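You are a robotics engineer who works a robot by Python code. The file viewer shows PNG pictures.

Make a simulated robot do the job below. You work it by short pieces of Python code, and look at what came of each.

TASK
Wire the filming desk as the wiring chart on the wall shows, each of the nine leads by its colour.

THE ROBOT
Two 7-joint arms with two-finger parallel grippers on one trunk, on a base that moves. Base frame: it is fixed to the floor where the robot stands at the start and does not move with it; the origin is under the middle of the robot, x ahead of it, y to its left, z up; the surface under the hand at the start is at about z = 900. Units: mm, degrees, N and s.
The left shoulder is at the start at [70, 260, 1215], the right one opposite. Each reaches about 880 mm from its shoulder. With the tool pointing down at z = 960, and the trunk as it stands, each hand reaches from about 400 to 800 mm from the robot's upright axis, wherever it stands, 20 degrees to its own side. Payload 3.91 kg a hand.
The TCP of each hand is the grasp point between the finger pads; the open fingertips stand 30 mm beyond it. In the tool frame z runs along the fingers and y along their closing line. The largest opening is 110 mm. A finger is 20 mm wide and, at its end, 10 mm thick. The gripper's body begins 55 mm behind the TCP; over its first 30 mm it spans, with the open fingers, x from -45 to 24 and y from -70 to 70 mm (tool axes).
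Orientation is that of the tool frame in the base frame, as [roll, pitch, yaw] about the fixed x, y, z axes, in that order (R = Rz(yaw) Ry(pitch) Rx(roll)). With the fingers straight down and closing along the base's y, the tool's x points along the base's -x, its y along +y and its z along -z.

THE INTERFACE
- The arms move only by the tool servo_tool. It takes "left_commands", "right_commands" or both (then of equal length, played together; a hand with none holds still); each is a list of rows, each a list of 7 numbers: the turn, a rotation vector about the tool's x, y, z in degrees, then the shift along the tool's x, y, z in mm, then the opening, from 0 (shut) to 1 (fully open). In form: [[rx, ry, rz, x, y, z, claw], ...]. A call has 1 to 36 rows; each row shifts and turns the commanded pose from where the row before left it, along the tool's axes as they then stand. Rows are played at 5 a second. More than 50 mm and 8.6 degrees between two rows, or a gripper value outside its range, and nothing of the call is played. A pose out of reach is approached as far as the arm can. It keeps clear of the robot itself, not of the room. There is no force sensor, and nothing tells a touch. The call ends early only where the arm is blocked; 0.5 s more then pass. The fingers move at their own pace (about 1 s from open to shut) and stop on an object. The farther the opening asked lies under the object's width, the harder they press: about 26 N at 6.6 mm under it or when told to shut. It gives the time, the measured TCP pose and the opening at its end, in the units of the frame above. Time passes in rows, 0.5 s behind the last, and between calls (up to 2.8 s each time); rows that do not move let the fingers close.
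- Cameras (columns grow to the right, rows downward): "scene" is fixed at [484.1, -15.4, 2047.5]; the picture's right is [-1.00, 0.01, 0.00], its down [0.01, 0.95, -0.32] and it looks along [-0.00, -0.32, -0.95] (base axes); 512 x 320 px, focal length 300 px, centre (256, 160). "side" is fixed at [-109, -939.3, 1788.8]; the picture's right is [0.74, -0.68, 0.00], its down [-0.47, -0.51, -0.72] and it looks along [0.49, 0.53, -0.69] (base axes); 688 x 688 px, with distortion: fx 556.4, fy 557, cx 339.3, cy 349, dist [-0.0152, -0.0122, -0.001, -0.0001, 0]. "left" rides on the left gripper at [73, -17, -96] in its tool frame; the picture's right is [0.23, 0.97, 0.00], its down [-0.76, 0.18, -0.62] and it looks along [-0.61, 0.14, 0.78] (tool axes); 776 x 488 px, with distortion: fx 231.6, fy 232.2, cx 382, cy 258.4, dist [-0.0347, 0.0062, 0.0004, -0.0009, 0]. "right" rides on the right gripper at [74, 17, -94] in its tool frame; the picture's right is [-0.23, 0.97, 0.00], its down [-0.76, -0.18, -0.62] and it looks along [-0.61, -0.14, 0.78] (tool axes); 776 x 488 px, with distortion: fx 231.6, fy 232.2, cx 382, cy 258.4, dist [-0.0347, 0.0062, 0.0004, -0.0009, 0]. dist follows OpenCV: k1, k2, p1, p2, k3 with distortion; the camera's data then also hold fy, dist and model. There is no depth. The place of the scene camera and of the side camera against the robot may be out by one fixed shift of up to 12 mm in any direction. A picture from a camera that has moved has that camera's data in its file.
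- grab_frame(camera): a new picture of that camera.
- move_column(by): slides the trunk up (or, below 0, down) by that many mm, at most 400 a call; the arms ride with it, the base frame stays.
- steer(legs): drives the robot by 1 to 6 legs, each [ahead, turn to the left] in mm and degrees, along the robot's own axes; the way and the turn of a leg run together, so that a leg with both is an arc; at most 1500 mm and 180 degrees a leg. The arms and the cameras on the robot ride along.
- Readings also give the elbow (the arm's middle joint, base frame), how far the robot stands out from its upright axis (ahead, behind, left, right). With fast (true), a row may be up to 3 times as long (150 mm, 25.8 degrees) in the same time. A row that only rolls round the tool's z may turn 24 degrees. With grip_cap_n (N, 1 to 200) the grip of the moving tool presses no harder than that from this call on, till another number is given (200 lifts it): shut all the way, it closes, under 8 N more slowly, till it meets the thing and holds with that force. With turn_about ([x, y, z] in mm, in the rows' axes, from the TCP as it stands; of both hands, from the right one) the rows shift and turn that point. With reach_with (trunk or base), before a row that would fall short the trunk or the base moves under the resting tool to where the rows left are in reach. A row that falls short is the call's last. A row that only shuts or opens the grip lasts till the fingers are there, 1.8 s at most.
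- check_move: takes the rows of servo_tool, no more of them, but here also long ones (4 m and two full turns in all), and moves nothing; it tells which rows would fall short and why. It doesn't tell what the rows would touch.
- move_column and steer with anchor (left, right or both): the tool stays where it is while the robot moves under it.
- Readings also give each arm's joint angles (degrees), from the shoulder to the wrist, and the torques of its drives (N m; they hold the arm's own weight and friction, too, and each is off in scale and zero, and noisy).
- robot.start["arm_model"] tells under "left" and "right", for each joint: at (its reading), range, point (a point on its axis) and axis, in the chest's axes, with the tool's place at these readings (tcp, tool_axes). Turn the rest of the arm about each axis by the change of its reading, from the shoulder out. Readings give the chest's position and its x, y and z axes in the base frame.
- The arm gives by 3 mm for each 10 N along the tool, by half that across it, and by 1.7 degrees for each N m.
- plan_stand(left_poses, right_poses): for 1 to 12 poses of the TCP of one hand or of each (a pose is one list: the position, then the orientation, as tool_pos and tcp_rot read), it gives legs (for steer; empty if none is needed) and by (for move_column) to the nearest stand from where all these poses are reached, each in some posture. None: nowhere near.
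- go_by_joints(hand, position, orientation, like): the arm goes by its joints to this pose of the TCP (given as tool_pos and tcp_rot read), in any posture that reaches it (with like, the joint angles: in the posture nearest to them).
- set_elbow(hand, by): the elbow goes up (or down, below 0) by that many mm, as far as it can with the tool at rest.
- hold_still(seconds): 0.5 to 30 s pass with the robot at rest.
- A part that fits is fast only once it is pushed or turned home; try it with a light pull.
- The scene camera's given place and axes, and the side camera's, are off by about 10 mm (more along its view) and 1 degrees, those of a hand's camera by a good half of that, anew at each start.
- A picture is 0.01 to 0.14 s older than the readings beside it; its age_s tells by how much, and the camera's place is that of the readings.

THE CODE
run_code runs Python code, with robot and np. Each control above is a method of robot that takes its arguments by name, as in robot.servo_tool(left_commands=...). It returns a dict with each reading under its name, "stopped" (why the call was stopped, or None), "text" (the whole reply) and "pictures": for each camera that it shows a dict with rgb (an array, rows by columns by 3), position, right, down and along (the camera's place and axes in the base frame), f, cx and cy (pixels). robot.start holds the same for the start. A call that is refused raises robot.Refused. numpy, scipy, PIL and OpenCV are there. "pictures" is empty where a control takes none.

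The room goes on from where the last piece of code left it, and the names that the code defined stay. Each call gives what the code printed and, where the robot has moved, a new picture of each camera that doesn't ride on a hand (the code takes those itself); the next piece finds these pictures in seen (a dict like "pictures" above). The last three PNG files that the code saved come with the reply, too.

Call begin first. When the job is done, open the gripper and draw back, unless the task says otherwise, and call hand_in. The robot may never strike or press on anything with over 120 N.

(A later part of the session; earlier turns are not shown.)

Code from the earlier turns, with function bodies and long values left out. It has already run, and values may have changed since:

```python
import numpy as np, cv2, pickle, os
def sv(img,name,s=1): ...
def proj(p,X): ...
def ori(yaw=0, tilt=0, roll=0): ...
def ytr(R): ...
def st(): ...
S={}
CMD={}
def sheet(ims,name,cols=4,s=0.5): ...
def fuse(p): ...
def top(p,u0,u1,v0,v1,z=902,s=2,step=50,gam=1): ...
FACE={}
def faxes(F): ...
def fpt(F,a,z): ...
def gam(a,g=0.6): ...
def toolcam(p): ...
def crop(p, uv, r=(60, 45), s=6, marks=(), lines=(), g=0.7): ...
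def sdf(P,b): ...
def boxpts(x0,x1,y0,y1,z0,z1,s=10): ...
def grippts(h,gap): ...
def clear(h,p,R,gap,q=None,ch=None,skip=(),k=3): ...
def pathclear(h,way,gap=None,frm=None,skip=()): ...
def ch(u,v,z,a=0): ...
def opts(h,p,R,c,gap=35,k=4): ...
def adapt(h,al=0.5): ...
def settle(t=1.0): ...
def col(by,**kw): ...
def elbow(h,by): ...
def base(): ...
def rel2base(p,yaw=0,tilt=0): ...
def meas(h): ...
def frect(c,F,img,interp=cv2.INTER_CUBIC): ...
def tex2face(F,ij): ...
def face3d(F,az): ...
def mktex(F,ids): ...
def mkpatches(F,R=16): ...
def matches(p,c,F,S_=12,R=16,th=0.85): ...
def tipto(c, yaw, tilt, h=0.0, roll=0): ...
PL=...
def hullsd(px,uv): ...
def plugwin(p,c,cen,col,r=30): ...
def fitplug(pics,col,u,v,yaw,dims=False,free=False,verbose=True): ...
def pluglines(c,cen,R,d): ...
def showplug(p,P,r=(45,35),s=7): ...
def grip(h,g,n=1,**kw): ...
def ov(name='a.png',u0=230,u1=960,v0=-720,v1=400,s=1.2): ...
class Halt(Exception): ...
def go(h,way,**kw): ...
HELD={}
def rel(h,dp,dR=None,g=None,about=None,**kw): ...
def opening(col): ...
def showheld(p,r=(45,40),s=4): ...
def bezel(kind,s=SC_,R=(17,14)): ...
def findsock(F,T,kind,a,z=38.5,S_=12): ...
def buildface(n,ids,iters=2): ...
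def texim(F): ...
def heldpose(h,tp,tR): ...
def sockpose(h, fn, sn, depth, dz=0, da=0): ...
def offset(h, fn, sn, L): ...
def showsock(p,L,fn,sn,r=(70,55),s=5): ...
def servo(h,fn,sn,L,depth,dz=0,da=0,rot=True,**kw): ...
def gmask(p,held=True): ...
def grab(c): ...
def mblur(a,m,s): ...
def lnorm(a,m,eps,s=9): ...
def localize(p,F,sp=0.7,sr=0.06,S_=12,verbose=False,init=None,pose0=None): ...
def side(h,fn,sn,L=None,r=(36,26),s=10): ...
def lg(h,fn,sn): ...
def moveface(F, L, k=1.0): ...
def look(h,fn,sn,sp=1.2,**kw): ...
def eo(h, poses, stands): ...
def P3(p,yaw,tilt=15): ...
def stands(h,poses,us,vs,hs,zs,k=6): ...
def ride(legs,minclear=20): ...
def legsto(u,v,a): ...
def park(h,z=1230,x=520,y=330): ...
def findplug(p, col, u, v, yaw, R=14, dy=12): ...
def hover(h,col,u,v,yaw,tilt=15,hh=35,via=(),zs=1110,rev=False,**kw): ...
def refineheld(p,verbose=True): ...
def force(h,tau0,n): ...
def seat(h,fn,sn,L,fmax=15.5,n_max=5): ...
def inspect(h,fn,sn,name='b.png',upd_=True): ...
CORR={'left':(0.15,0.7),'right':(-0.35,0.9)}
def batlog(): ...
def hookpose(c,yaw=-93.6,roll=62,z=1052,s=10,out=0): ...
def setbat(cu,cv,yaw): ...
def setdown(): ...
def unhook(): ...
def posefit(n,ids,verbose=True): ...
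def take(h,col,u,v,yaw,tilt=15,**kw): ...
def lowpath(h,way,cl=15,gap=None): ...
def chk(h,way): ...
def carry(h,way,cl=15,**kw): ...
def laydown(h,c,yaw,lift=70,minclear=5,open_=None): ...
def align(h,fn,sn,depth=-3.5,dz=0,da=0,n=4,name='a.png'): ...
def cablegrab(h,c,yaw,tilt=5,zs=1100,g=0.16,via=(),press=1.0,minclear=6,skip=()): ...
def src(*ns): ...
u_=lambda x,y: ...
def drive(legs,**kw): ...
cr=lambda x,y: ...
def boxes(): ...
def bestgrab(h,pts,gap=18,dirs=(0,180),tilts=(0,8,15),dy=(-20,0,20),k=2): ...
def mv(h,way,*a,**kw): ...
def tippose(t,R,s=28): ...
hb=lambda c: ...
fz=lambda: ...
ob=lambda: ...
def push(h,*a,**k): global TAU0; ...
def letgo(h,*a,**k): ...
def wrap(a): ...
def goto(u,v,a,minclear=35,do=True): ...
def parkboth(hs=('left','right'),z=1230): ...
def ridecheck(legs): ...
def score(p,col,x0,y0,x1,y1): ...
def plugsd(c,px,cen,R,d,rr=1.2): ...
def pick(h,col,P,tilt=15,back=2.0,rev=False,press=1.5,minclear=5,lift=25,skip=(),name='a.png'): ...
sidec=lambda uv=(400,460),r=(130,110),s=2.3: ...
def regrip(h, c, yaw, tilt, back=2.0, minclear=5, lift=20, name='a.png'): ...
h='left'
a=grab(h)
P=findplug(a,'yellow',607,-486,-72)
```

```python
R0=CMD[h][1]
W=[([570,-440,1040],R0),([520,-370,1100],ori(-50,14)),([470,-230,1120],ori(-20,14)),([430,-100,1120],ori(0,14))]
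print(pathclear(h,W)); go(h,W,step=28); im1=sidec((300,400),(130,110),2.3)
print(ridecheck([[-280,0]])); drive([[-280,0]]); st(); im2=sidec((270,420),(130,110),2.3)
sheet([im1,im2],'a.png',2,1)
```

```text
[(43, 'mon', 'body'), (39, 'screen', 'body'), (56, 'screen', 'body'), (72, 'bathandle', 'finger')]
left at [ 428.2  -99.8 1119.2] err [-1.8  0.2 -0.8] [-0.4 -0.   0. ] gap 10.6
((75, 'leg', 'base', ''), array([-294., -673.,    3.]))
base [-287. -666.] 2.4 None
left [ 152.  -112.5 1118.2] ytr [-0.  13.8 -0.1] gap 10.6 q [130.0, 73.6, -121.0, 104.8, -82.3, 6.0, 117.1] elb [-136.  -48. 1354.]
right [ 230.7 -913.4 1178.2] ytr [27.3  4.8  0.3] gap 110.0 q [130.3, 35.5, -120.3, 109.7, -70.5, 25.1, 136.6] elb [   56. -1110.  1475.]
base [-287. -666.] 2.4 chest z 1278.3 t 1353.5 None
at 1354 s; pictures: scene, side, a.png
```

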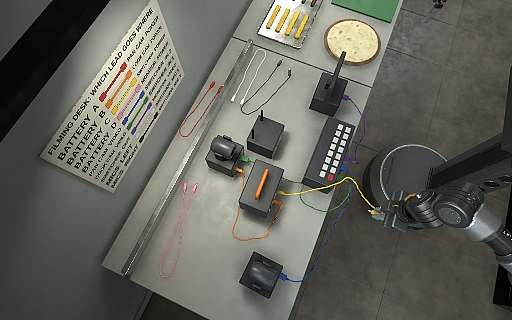

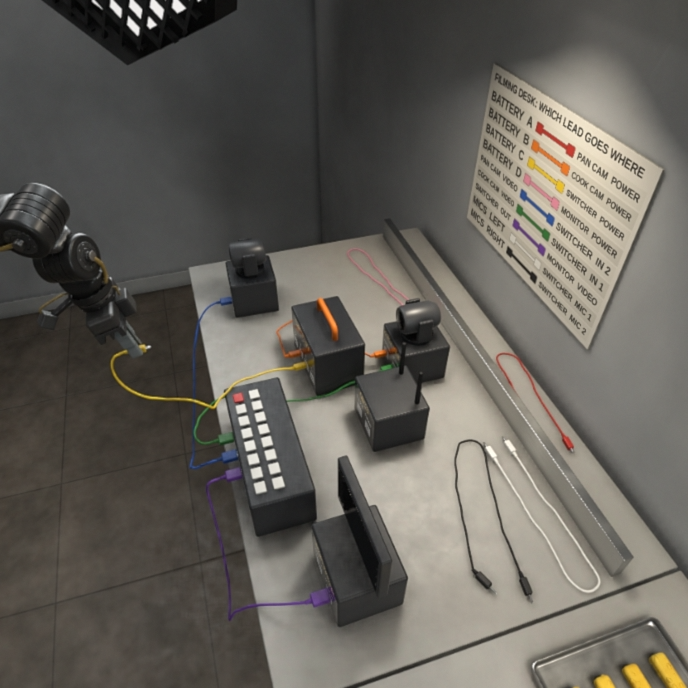

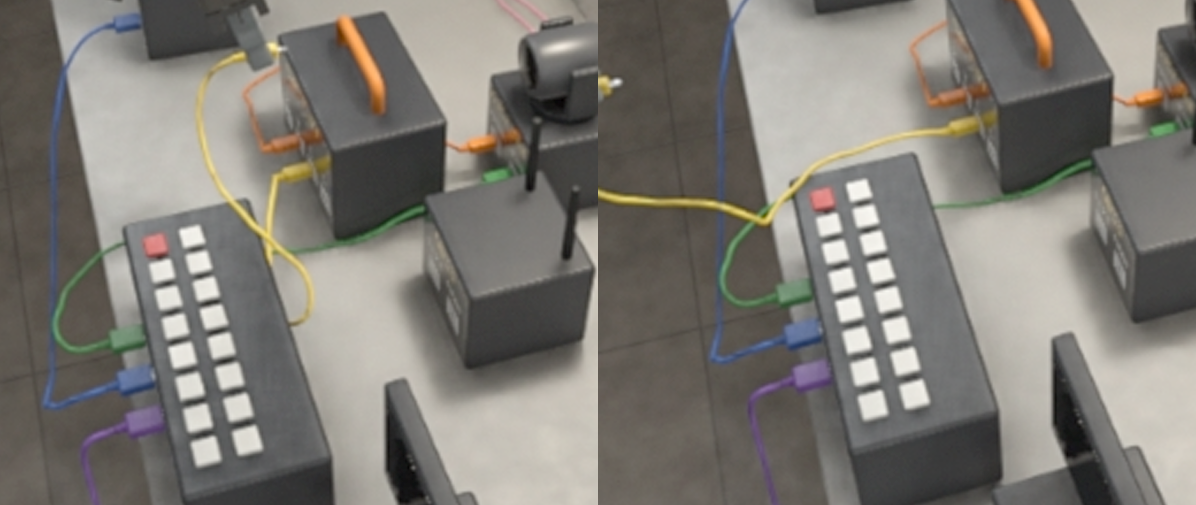

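```python
col(70,anchor='left'); R1=ori(0,14)
p,R=sockpose(h,'sw','POWER',-14)
go(h,[([170,-60,1060],R1),([190,-80,1000],R1)],step=25); im1=sidec((270,420),(130,110),2.3)
go(h,[(p+[-15,0,30],R),(p,R)],step=20,minclear=8); im2=sidec((270,420),(130,110),2.3)
sheet([im1,im2],'b.png',2,1)
L=align(h,'sw','POWER')
```

```text
col 1345.6 None
left at [ 190.2  -79.6 1001.7] err [0.2 0.4 1.7] [ 0.1 -0.2  0. ] gap 10.6
left at [ 249.3 -194.8  963.3] err [ 0.4  0.3 -0.2] [-0.2  0.1 -0.1] gap 10.6
depth,right,up [-14.27   0.28  -0.7 ] ypr [-0.2  0.1 -0.1] n 398 med 0.73 d [-0.4  0.1 -0.6  0. ] sd [0.2  0.09 0.13 0.08]
face [ 292.6 -291.3  900. ] -0.32
depth,right,up [-3.6   0.15 -0.1 ] ypr [ 0.3 -0.3  0.1] n 391 med 0.79 d [-0.5  0.1 -0.4 -0. ] sd [0.19 0.08 0.12 0.08]
at 1362 s; pictures: scene, side, b.png, a.png
```

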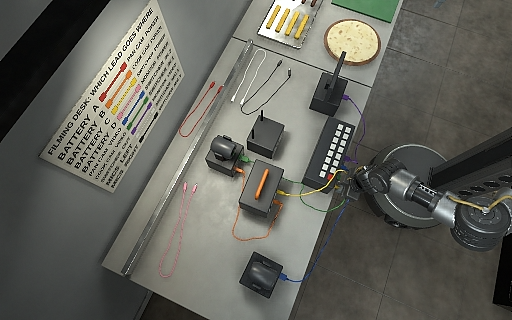

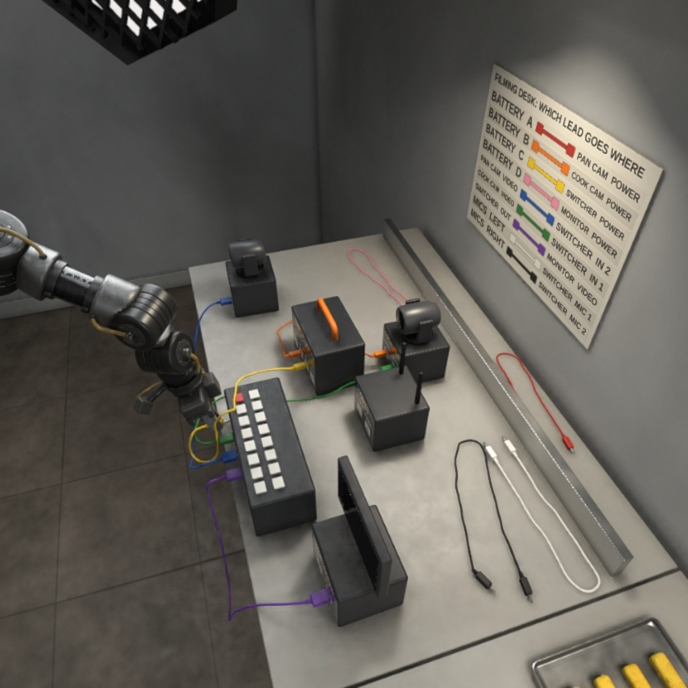

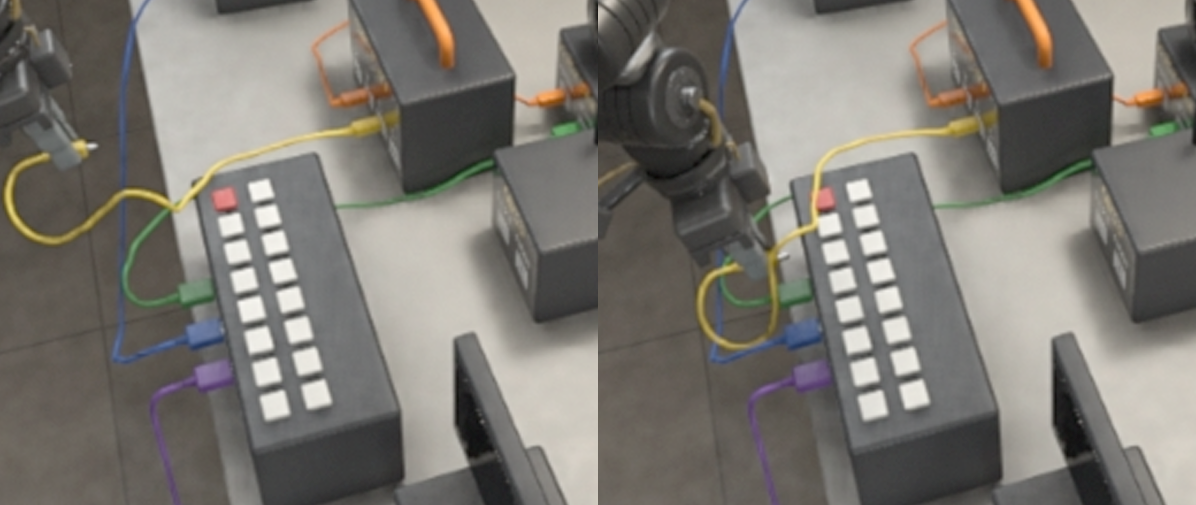

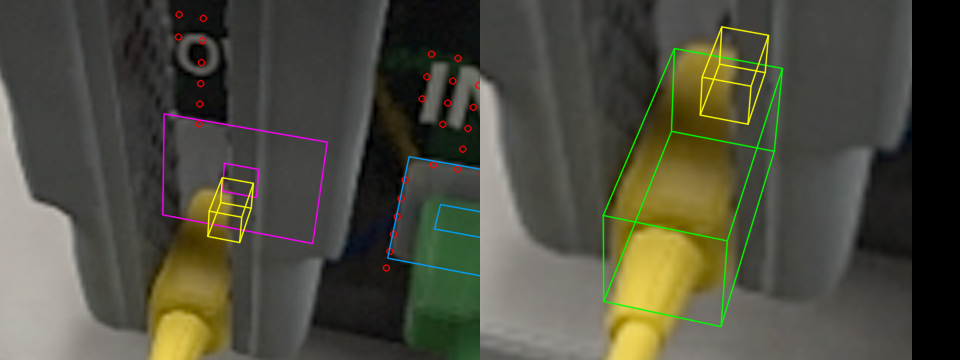

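```python
a=grab(h); s=grab('side'); sc=grab('scene')
sv(gam(a['rgb'][::-1,::-1].copy(),0.7),'a.png',1.5)
sheet([crop(s,(235,415),(65,60),5)[::-1,::-1].copy(),crop(sc,(325,185),(50,45),6.5)[::-1,::-1].copy()],'b.png',2,1)
```

```text
at 1362 s; pictures: a.png, b.png
```

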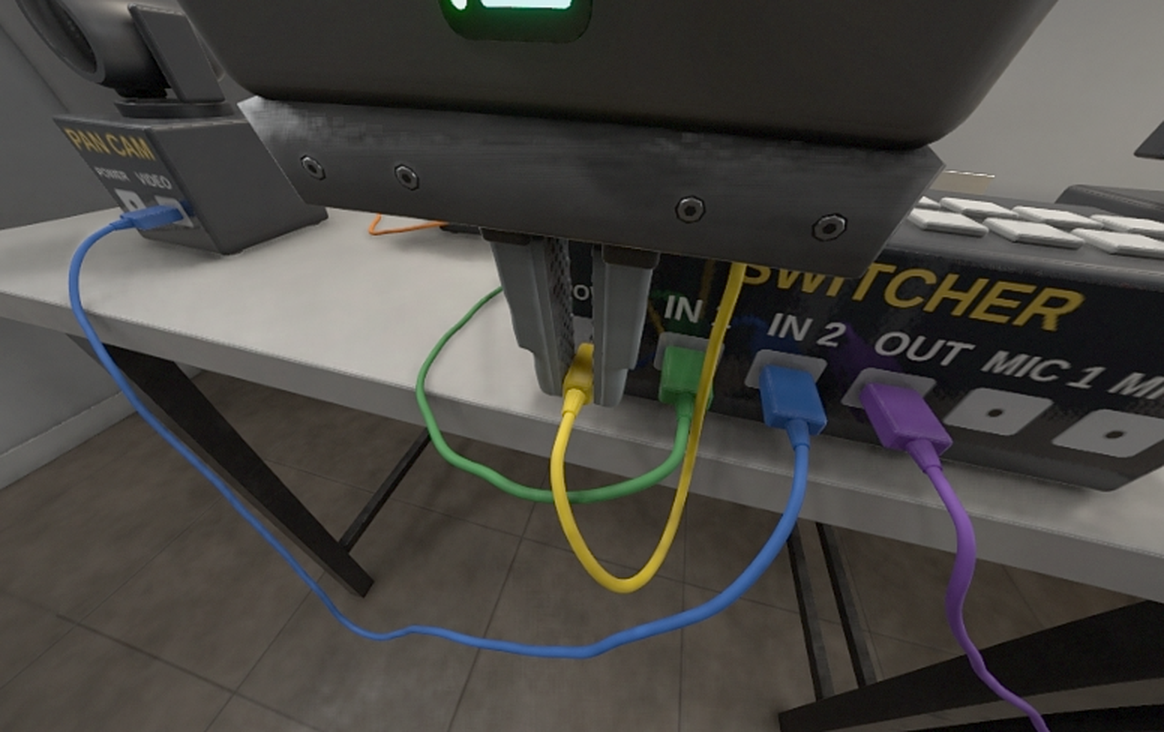

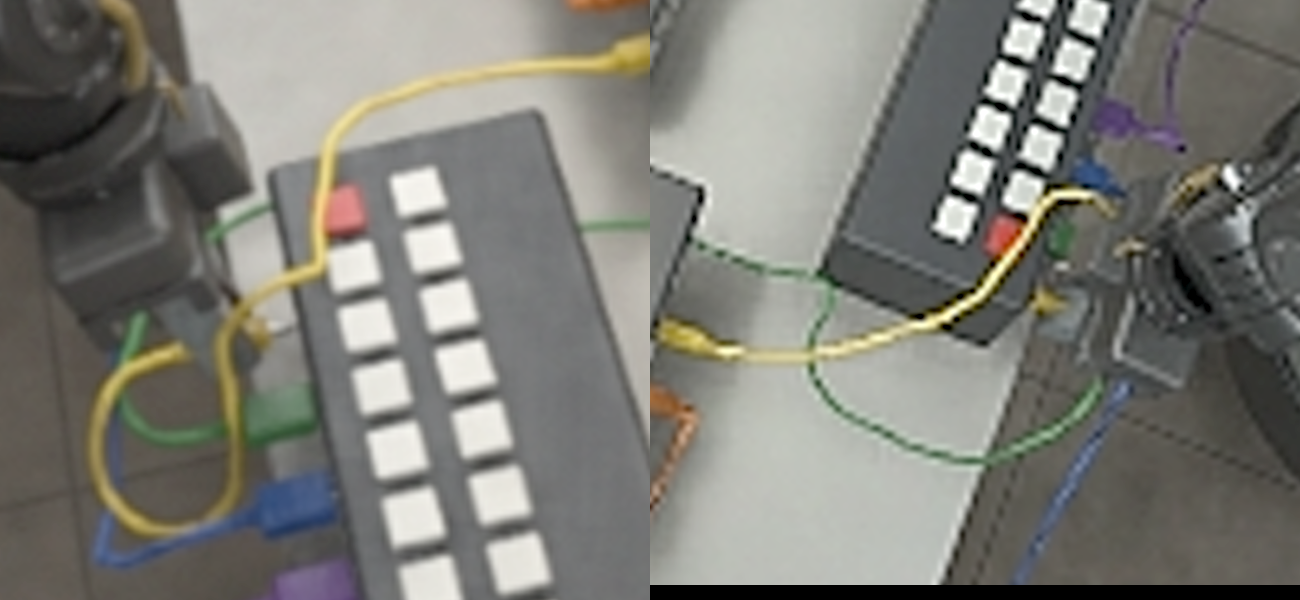

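```python
R1=ori(0,14); ims=[]
go(h,[([215,-190,1000],R1),([160,-120,1060],R1),([120,-20,1040],R1)],step=25,minclear=5); ims.append(sidec((220,400),(110,100),2.2))
go(h,[([85,-40,985],R1),([85,-120,975],R1)],step=20); ims.append(sidec((220,400),(110,100),2.2))
go(h,[([110,-215,985],R1)],step=20); ims.append(sidec((220,400),(110,100),2.2))
sheet(ims,'a.png',3,1)
```

```text
left at [ 117.9  -20.7 1039.3] err [-2.1 -0.7 -0.7] [ 0.1 -0.1 -0.1] gap 10.6
left at [  86.5 -120.8  975.3] err [ 1.5 -0.8  0.3] [ 0.1 -0.1 -0.1] gap 10.6
left at [ 110.3 -214.9  984.6] err [ 0.3  0.1 -0.4] [-0.   0.3  0.1] gap 10.6
at 1369 s; pictures: scene, side, a.png
```

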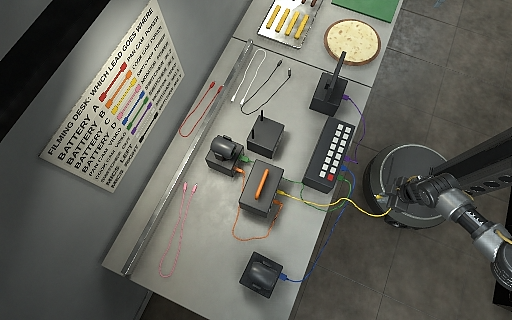

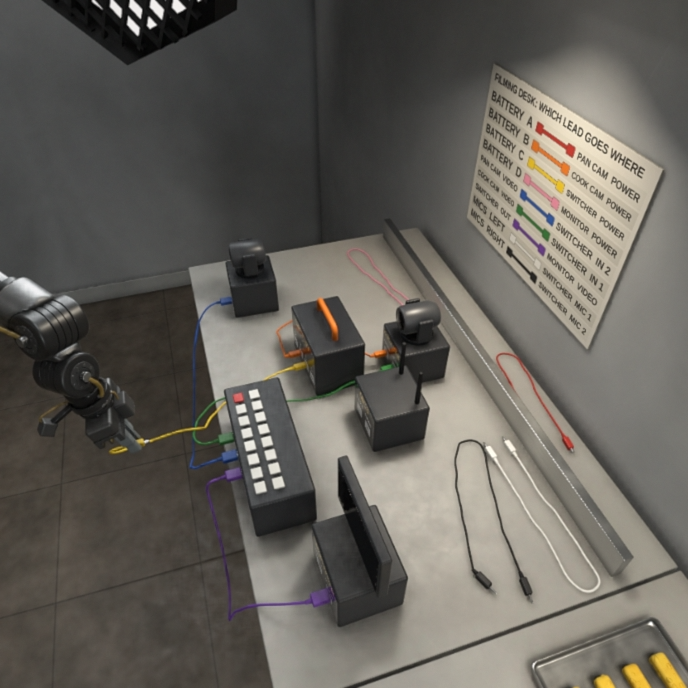

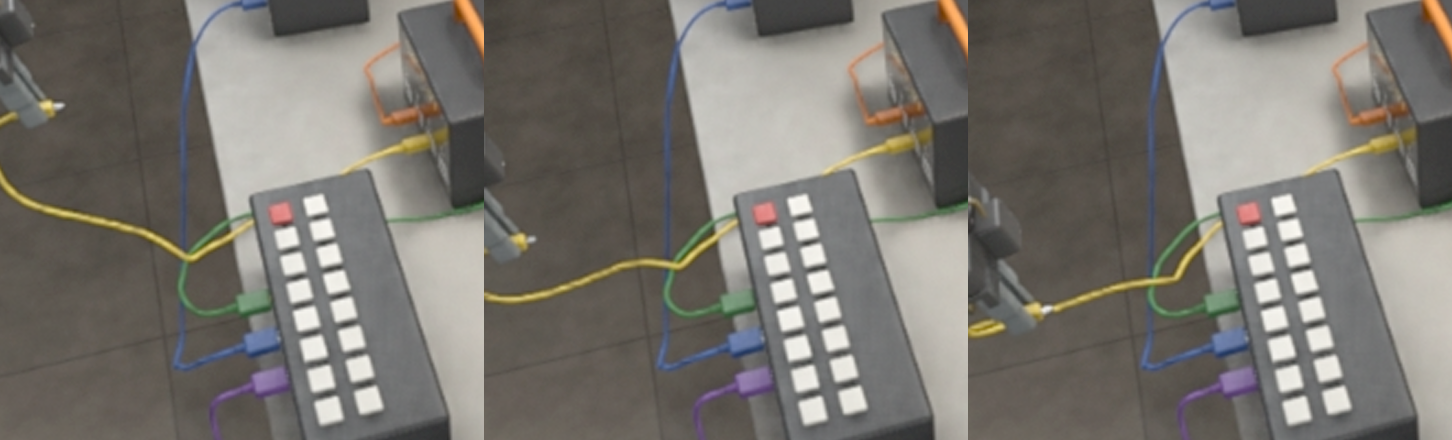

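```python
p,R=sockpose(h,'sw','POWER',-14)
go(h,[([190,-205,980],R),(p+[-10,0,6],R),(p,R)],step=18,minclear=8)
L=align(h,'sw','POWER'); sv(gam(L['pic']['rgb'][::-1,::-1].copy(),0.7),'b.png',1.3)
```

```text
left at [ 250.1 -195.1  963.9] err [0.9 0.1 0.4] [ 0.1 -0.3  0.3] gap 10.6
depth,right,up [-13.8    0.17   0.25] ypr [ 0.3 -0.2  0.1] n 420 med 0.74 d [-0.1 -0.2 -1.   0.1] sd [0.19 0.08 0.12 0.08]
face [ 292.8 -291.1  900. ] -0.27
depth,right,up [-4.79 -1.68  0.16] ypr [-0.3  0.3 -0.2] n 429 med 0.79 d [-0.5  0.3 -0.  -0. ] sd [0.18 0.08 0.12 0.08]
depth,right,up [-3.54 -0.01 -0.06] ypr [-0.2  0.3 -0.2] n 432 med 0.86 d [-0.2  0.6 -0.8 -0. ] sd [0.18 0.08 0.12 0.08]
at 1372 s; pictures: scene, side, a.png, b.png
```

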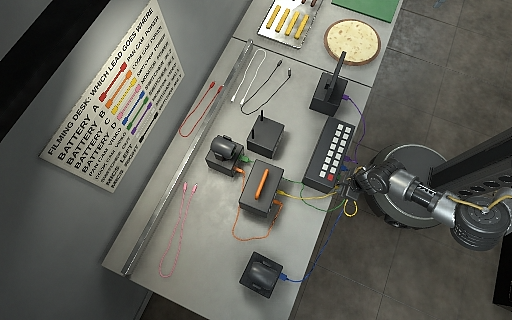

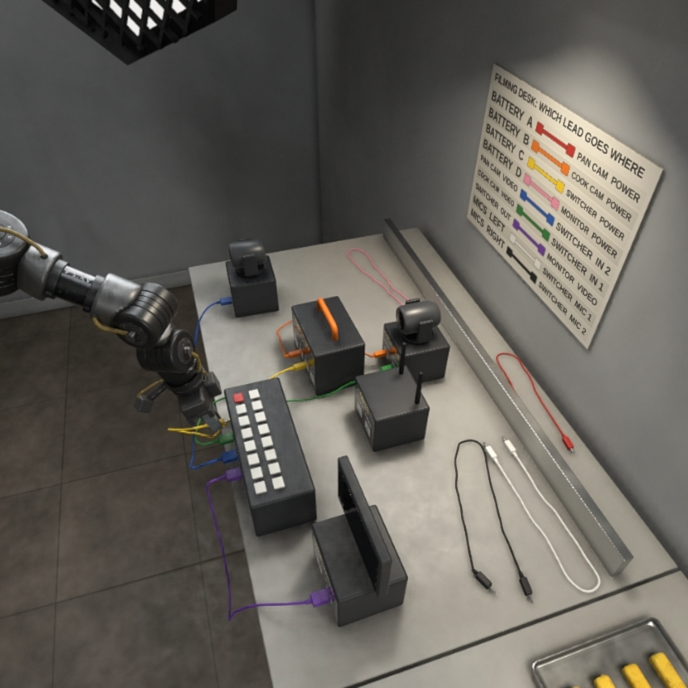

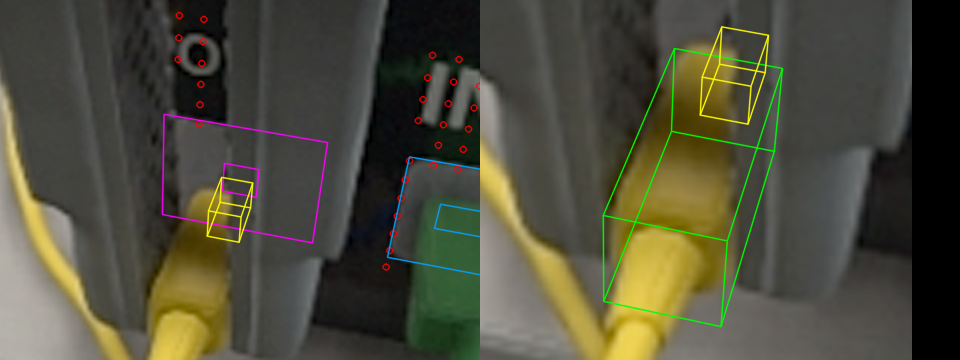

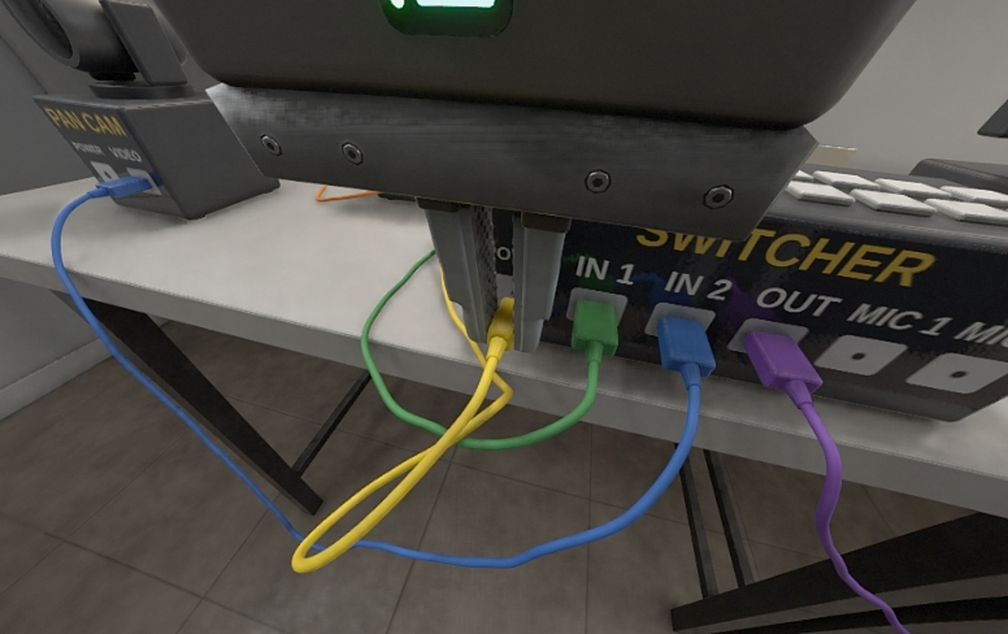

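```python
L=push(h,'sw','POWER',L)
if L['why']=='home': letgo(h,'sw','POWER',L,wide=0.4)
```

```text
1N -2.0(-0.1,-0.2) | 2N -1.3(-0.1,-0.2) | 3N -0.7(-0.1,-0.2) | 4N -0.4(-0.1,-0.1) | 6N 0.9(-0.1,-0.1) | 8N 1.4(-0.1,-0.0) | 10N 2.3(-0.1,-0.0) | 8N 5.9(-0.1,-0.0) | 11N 6.4(-0.1,-0.1) | 13N 6.5(-0.1,-0.2) | 13N 6.6(-0.1,-0.4) s3.1 | 9N 6.6(-0.1,-0.6) s7.8
END device slides ypr [1.8 0.8 0.1] n 410
at 1379 s; pictures: scene, side, a.png
```

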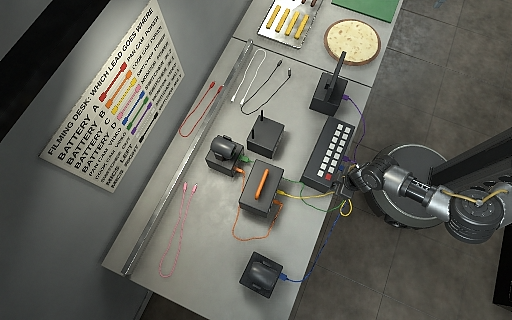

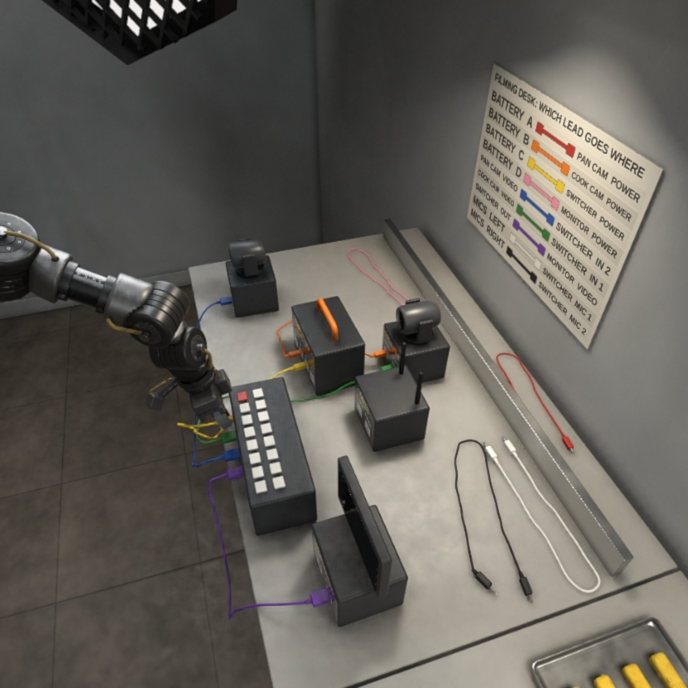

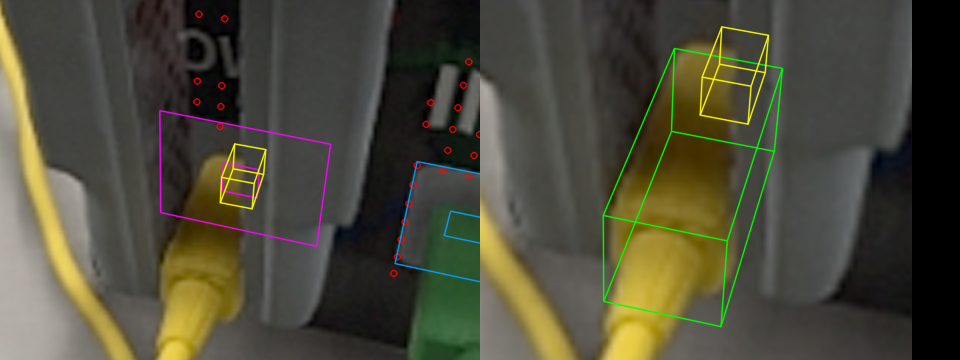

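```python
moveface(FACE['sw'],L)
letgo(h,'sw','POWER',L,wide=0.4)
```

```text
face [ 297.8 -288.9  900. ] -2.08
pull F -4.0 depth,right,up [ 6.68 -0.11 -0.54] ypr [1.9 0.  0. ] n 413 med 0.76 d [ 0.4  0.3 -0.5 -0. ] sd [0.18 0.08 0.11 0.08]
loc n 532 med 0.82 d [-0.02  0.78  0.16] [ 0.07 -0.03  0.    0.01] sd [0.13 0.06 0.11 0.07]
face [ 297.8 -289.7  900. ] -2.07
at 1384 s; pictures: scene, side, b.png
```

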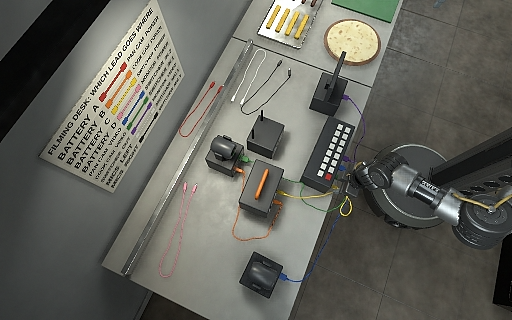

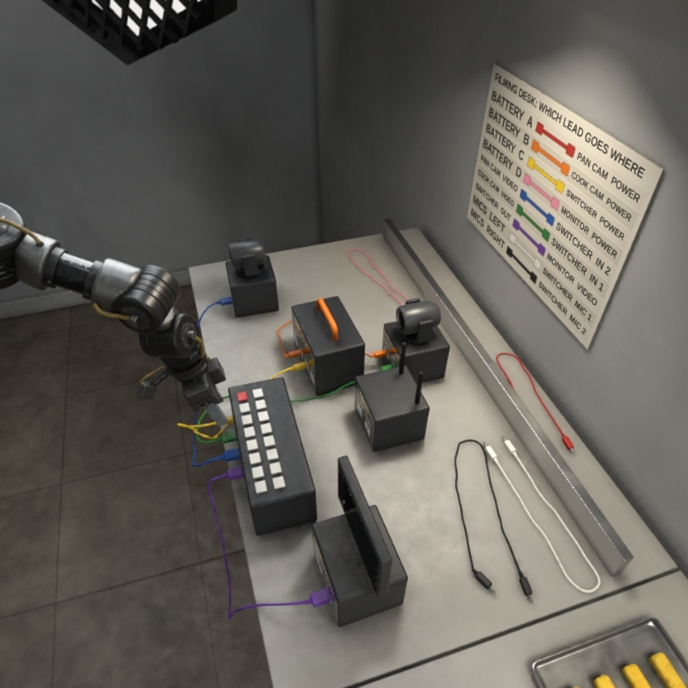

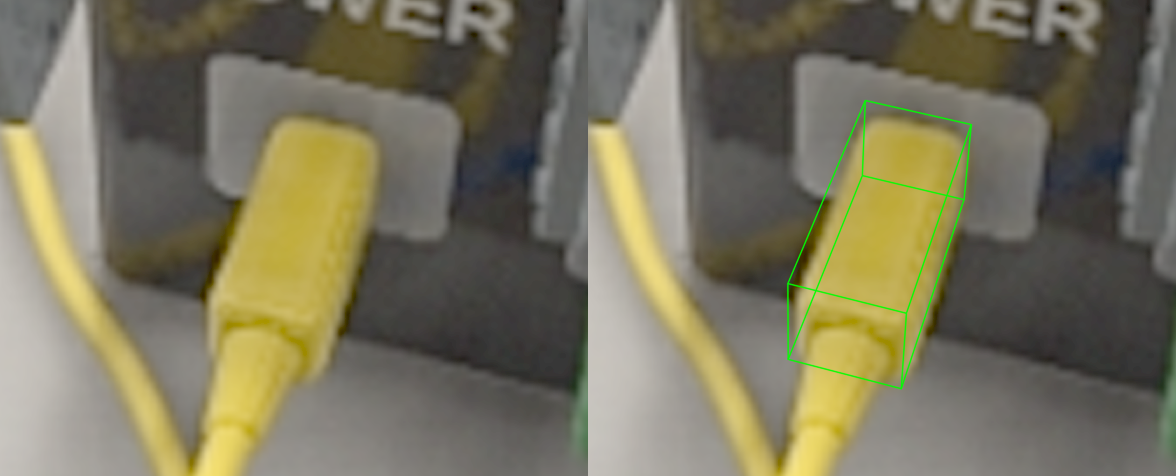

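```python
def _push0(h,fn,sn,L,fhome=10.5,fmax=20,maxmove=2.5,name='a.png',tau0=None,dz=0,da=0,snap=False):
    F=FACE[fn]; n,r=faxes(F); H=HELD[h]; pin=H['d']['pin']
    tau0=np.array(S[h+'_joint torques']) if tau0 is None else tau0; why='steps'; last=L['o'][0]; x0=L['x'][:3].copy(); log=[]; f=0
    for k in range(28):
        o=L['o']-[0,da,dz]; off=np.hypot(o[1],o[2]); stp=2.0 if (o[0]<pin-2.2 and not snap) else 1.3
        if o[0]<-0.3 and f<3: stp=(1.5 if off<0.45 else (0.6 if o[0]<-1.5 or k>5 else 0))
        cor=np.zeros(3) if o[0]>0.8 or f>5 else -0.7*(r*o[1]+np.array([0,0,o[2]]))
        f0=f; rel(h,n*stp+cor); f=force(h,tau0,n); a=grab(h); L=localize(a,F,2.5,sy=1.5); L['o'],an=offset(h,fn,sn,L); L['pic']=a; slid=-(L['x'][:3]-x0)@n
        log.append('%.0fN %.1f(%.1f,%.1f)%s'%(f,*L['o'],' s%.1f'%slid if slid>1.8 else ''))
        if L['n']<12: why='lost'; break
        still=L['o'][0]-last<0.25
        if L['o'][0]-last>2.3 and f0>6 and L['o'][0]>pin-5: snap=True
        if (L['o'][0]>=pin-2.2 or snap) and still and (f>fhome or slid>2.2): why='home'; break
        if f>fmax: why='force'; break
        if slid>maxmove and still: why='device slides'; break
        last=L['o'][0]
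    print(' | '.join(log)); print('END',why,'snap',snap,'ypr',np.round(an,1),'n',L['n']); L['tau0']=tau0; L['why']=why
    sheet([showsock(L['pic'],L,fn,sn,(60,45),4),showheld(L['pic'],(36,30),6)],name,2,1)
    return L
go(h,[([255,-195,1100],ori(0,14)),([290,-380,1200],ori(-70,10))],step=35,minclear=7)
print(ridecheck([[272,0]])); drive([[272,0]])
go(h,([630,-560,1080],ori(-80,15),0.25),step=35); st()
a=grab(h); sv(top(a,560,860,-720,-330,s=2.5),'b.png',1); P=findplug(a,'black',626,-625,-72)
stands('left',[P3([522,-297,964],0,15)],[-140,-80,-20],[-660],[3],[1250,1300,1370])
```

```text
left at [ 288.8 -380.1 1201.5] err [-1.2 -0.1  1.5] [-0.   0.1  0.2] gap 44.0
((56, 'leg', 'base', ''), array([ -15., -654.,    2.]))
base [ -15. -655.] 2.5 None
left at [ 629.2 -559.5 1080.5] err [-0.8  0.5  0.5] [-0.3 -0.1 -0. ] gap 27.9
left [ 629.2 -559.5 1080.5] ytr [-80.   15.3   0. ] gap 27.9 q [98.3, 6.8, -114.1, 61.9, -58.2, 24.2, 69.0] elb [ 417. -360. 1387.]
right [ 503.2 -901.4 1248. ] ytr [27.2  4.8  0.3] gap 110.0 q [130.6, 35.4, -120.5, 109.6, -70.4, 25.4, 136.5] elb [  332. -1099.  1545.]
base [ -15. -655.] 2.5 chest z 1347.1 t 1393.2 None
black plug [ 625.53 -620.73  -69.81] rms 0.23 n 404
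(-140, -660, 3, 1370) [29.] [  81   29 -106   58  -55   -3  119]
(-80, -660, 3, 1370) [28.] [  81   38 -106   79  -56  -12  127]
(-20, -660, 3, 1370) [27.] [  81   45 -106   94  -57  -19  133]
(-140, -660, 3, 1300) [25.] [  90   31 -110   66  -59    0  124]
(-80, -660, 3, 1300) [24.] [  92   39 -110   85  -60   -8  133]
(-20, -660, 3, 1300) [23.] [  93   46 -111  101  -61  -13  140]
at 1393 s; pictures: scene, side, b.png
```

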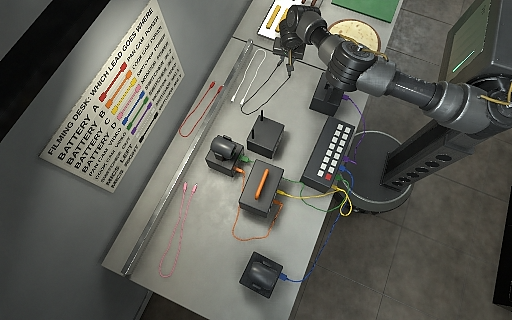

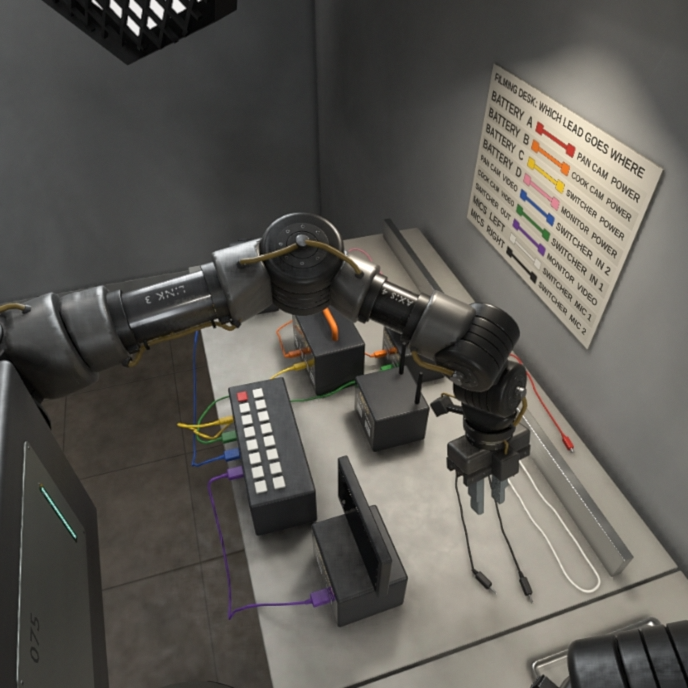

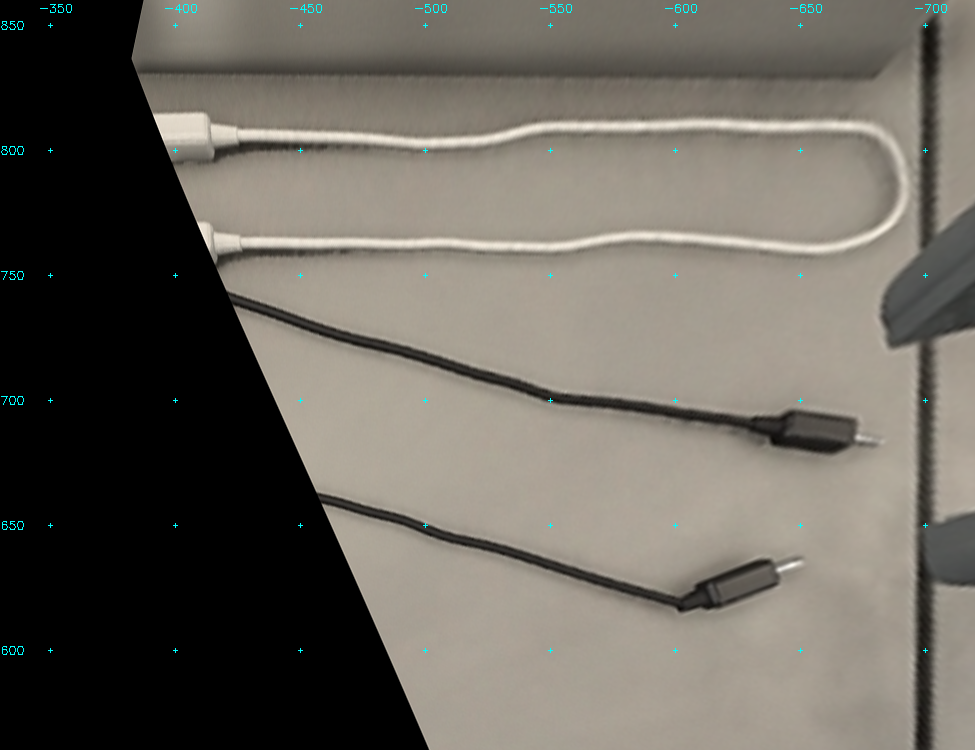

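```python
P1=P; ims=[showplug(a,P,(35,30),6)]
P=hover(h,'black',626,-622,-70,15,zs=1040); a2=grab(h); ims.append(showplug(a2,P,(45,40),4.5))
sheet(ims,'a.png',2,1); sv(top(a2,595,665,-670,-585,z=906,s=8,step=10,gam=0.6),'b.png',1); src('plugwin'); print(PL['jack'])
```

```text
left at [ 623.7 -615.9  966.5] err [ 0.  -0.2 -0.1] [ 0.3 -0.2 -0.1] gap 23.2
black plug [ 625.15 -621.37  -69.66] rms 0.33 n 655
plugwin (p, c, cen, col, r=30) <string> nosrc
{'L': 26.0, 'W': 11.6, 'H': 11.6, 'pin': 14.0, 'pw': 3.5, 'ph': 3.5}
at 1395 s; pictures: scene, side, a.png, b.png
```

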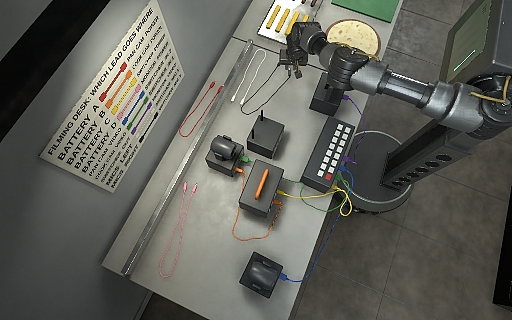

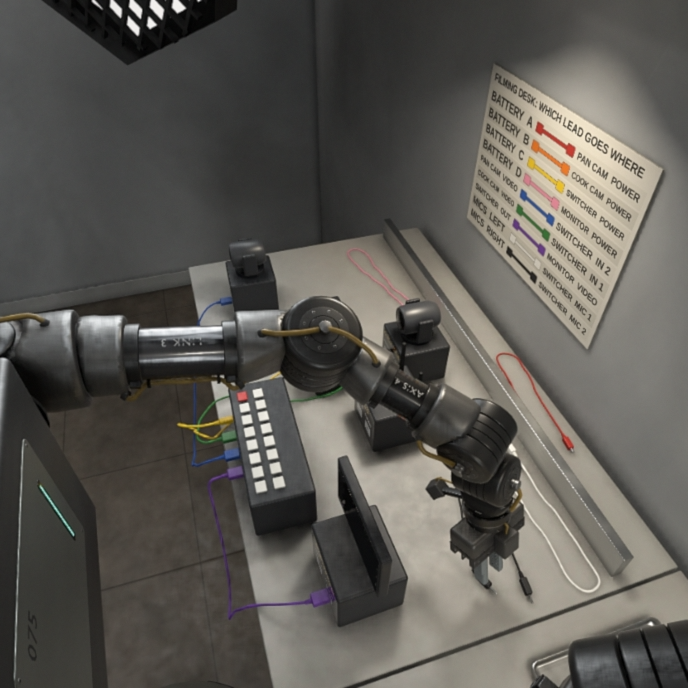

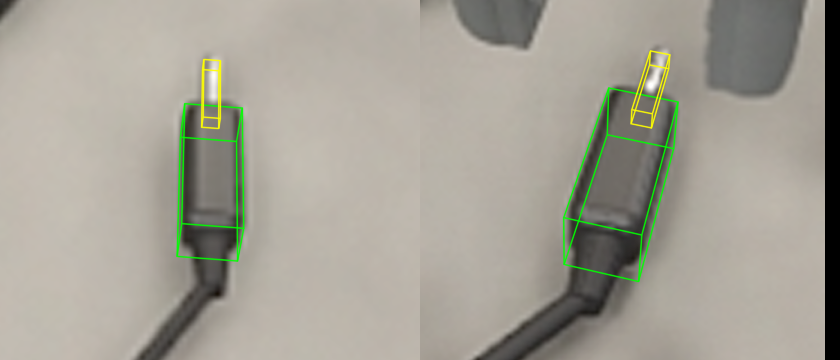

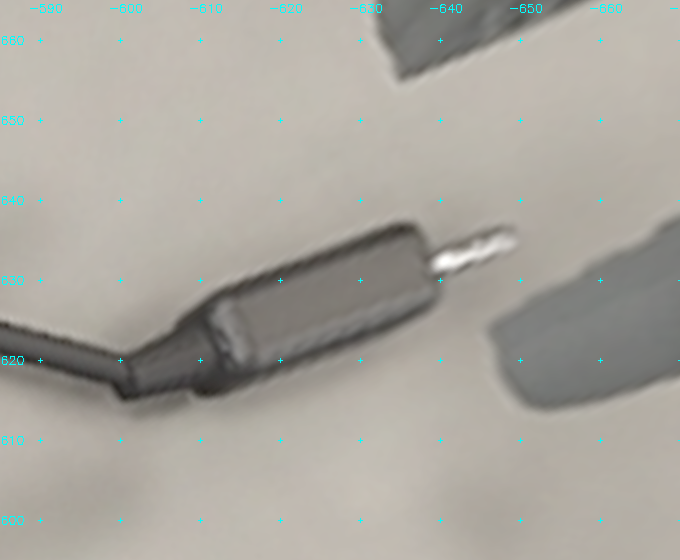

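```python
def pickb(h,col,P,tilt=15,back=2.0,press=1.5,minclear=5,lift=25,skip=(),name='a.png'):
    ims=[]
    for hh in (16,-press):
        a=grab(h)
        if hh<0:
            P2=fitplug([a],col,*P['c'][:2],P['yaw']); dl=(P2['c']-P['c'])@P['R'][:,1]; print('lateral',round(dl,1),'along',round((P2['c']-P['c'])@P['R'][:,0],1))
            if abs(dl)<2.5 and P2['rms']<0.46: P=dict(P); P['c']=P['c']+P['R'][:,1]*dl
        ims.append(showplug(a,P,(45,40),4))
        fp,fR=fuse(a); c=P['c'][:2]-P['R'][:2,0]*back; p,R=tipto(c,P['yaw'],tilt,max(hh,0)); p[2]+=min(hh,0); p[:2]=tipto(c,P['yaw'],tilt,0)[0][:2]
        e=CMD[h][0]-fp; CMD[h]=(CMD[h][0]-[0,0,0.4*e[2]],CMD[h][1])
        go(h,(p+[e[0],e[1],0],R,opening(col)),minclear=minclear,step=8,al=0,quiet=True,skip=skip)
    gap=grip(h,0); b=grab(h); p,R=tipto(c,P['yaw'],tilt,0); fR=fuse(b)[1]
    t=R.T@(P['c']-p); t[1]=0; pitch=ytr(fR)[1]; Rp=ori(0,pitch).T
    H=HELD[h]=dict(col=col,c=t+ori(0,tilt).T@[0,0,CORR[h][1]],R=Rp,d=P['d'],tilt=pitch); H['c'][1]=CORR[h][0]*H['R'][1,1]
    print('gap',gap,'TCP z',np.round(fuse(b)[0][2],1),'expected',round(p[2],1),'pitch',round(pitch,2),np.round(H['c'],2))
    ims.append(showheld(b)); rel(h,[0,0,lift],step=10); c=grab(h); ims.append(showheld(c)); sheet(ims,name,4,1)
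    return b,c
b,c=pickb(h,'black',P); sv(np.hstack([showheld(c,(30,36),9),crop(c,proj(toolcam(c),HELD[h]['c']),(30,36),9,g=0.45)]),'b.png',1)
```

```text
black plug [ 625.75 -619.84  -69.57] rms 0.36 n 652
lateral 1.1 along -1.2
gap 11.1 TCP z 931.7 expected 931.6 pitch 14.79 [-2.06  0.15 26.5 ]
at 1399 s; pictures: scene, side, a.png, b.png
```

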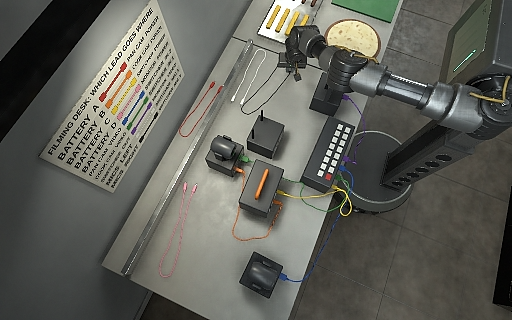

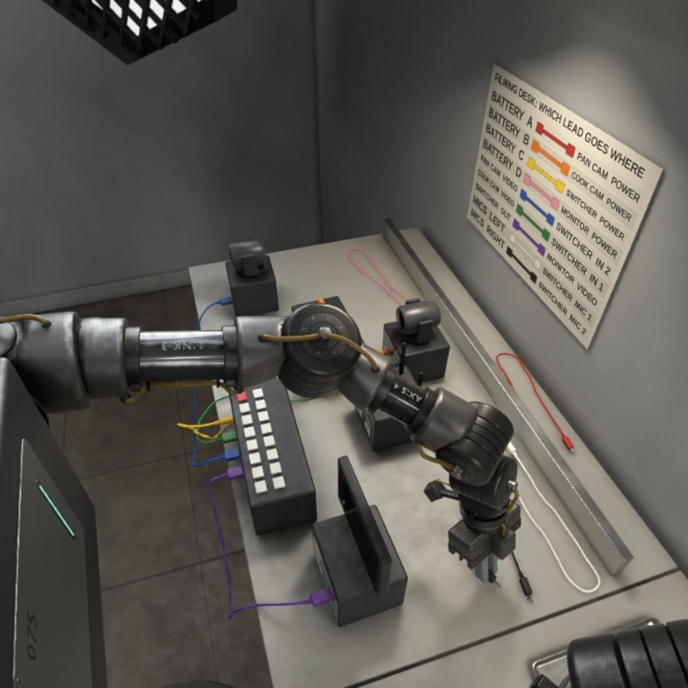

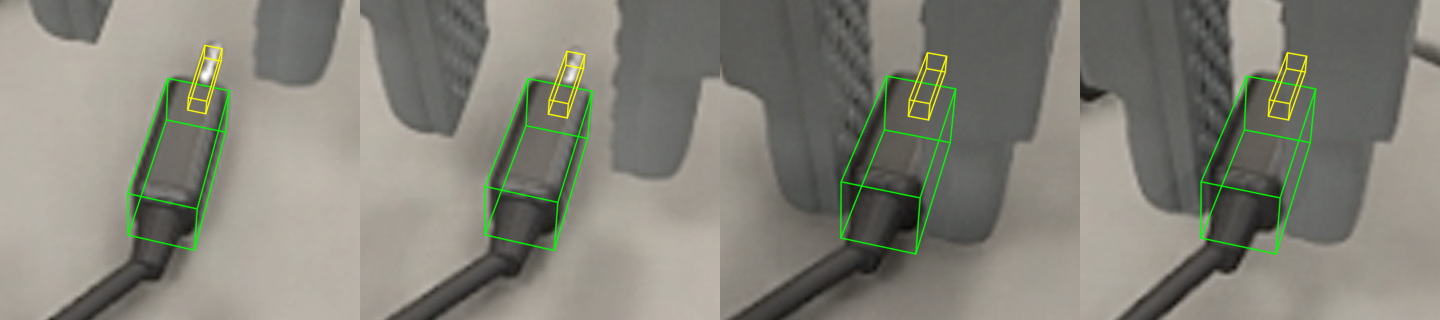

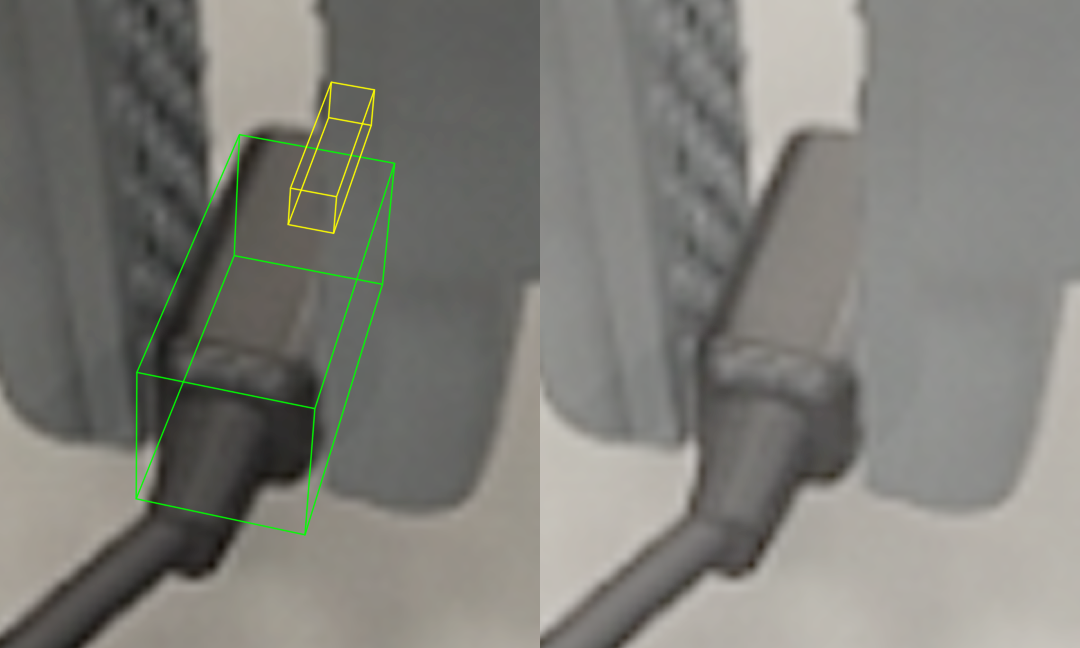

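```python
def slide(h,dx): H=HELD[h]; H['c']=H['c']+H['R'][:,0]*dx
slide(h,2.5); c=grab(h); im0=showheld(c,(30,36),7)
R0=CMD[h][1]; p,R=sockpose(h,'mic','RIGHT',-14); print(p,clear(h,p,R,11),clear(h,*sockpose(h,'mic','RIGHT',14),11))
W=[([615,-580,1040],R0),([560,-420,1090],ori(-45,15)),([500,-340,1085],ori(-10,15)),(p+[0,0,90],R)]
print(pathclear(h,W+[(p,R)])); go(h,W,step=28); im1=sidec((430,480),(130,110),2.3)
sheet([im0,im1],'a.png',2,1)
```

```text
[ 490.60889041 -296.40076759  963.55927116] [(19, 'sw', 'camera'), (20, 'keys', 'camera'), (35, 'mic', 'finger')] [(7, 'mic', 'finger'), (21, 'sw', 'camera'), (40, 'keys', 'camera')]
[(58, 'mon', 'body'), (35, 'screen', 'body'), (34, 'screen', 'body'), (44, 'mic', 'finger'), (19, 'sw', 'camera')]
left at [ 490.  -296.2 1053.2] err [-0.6  0.2 -0.4] [0.  0.1 0. ] gap 11.0
at 1403 s; pictures: scene, side, a.png
```

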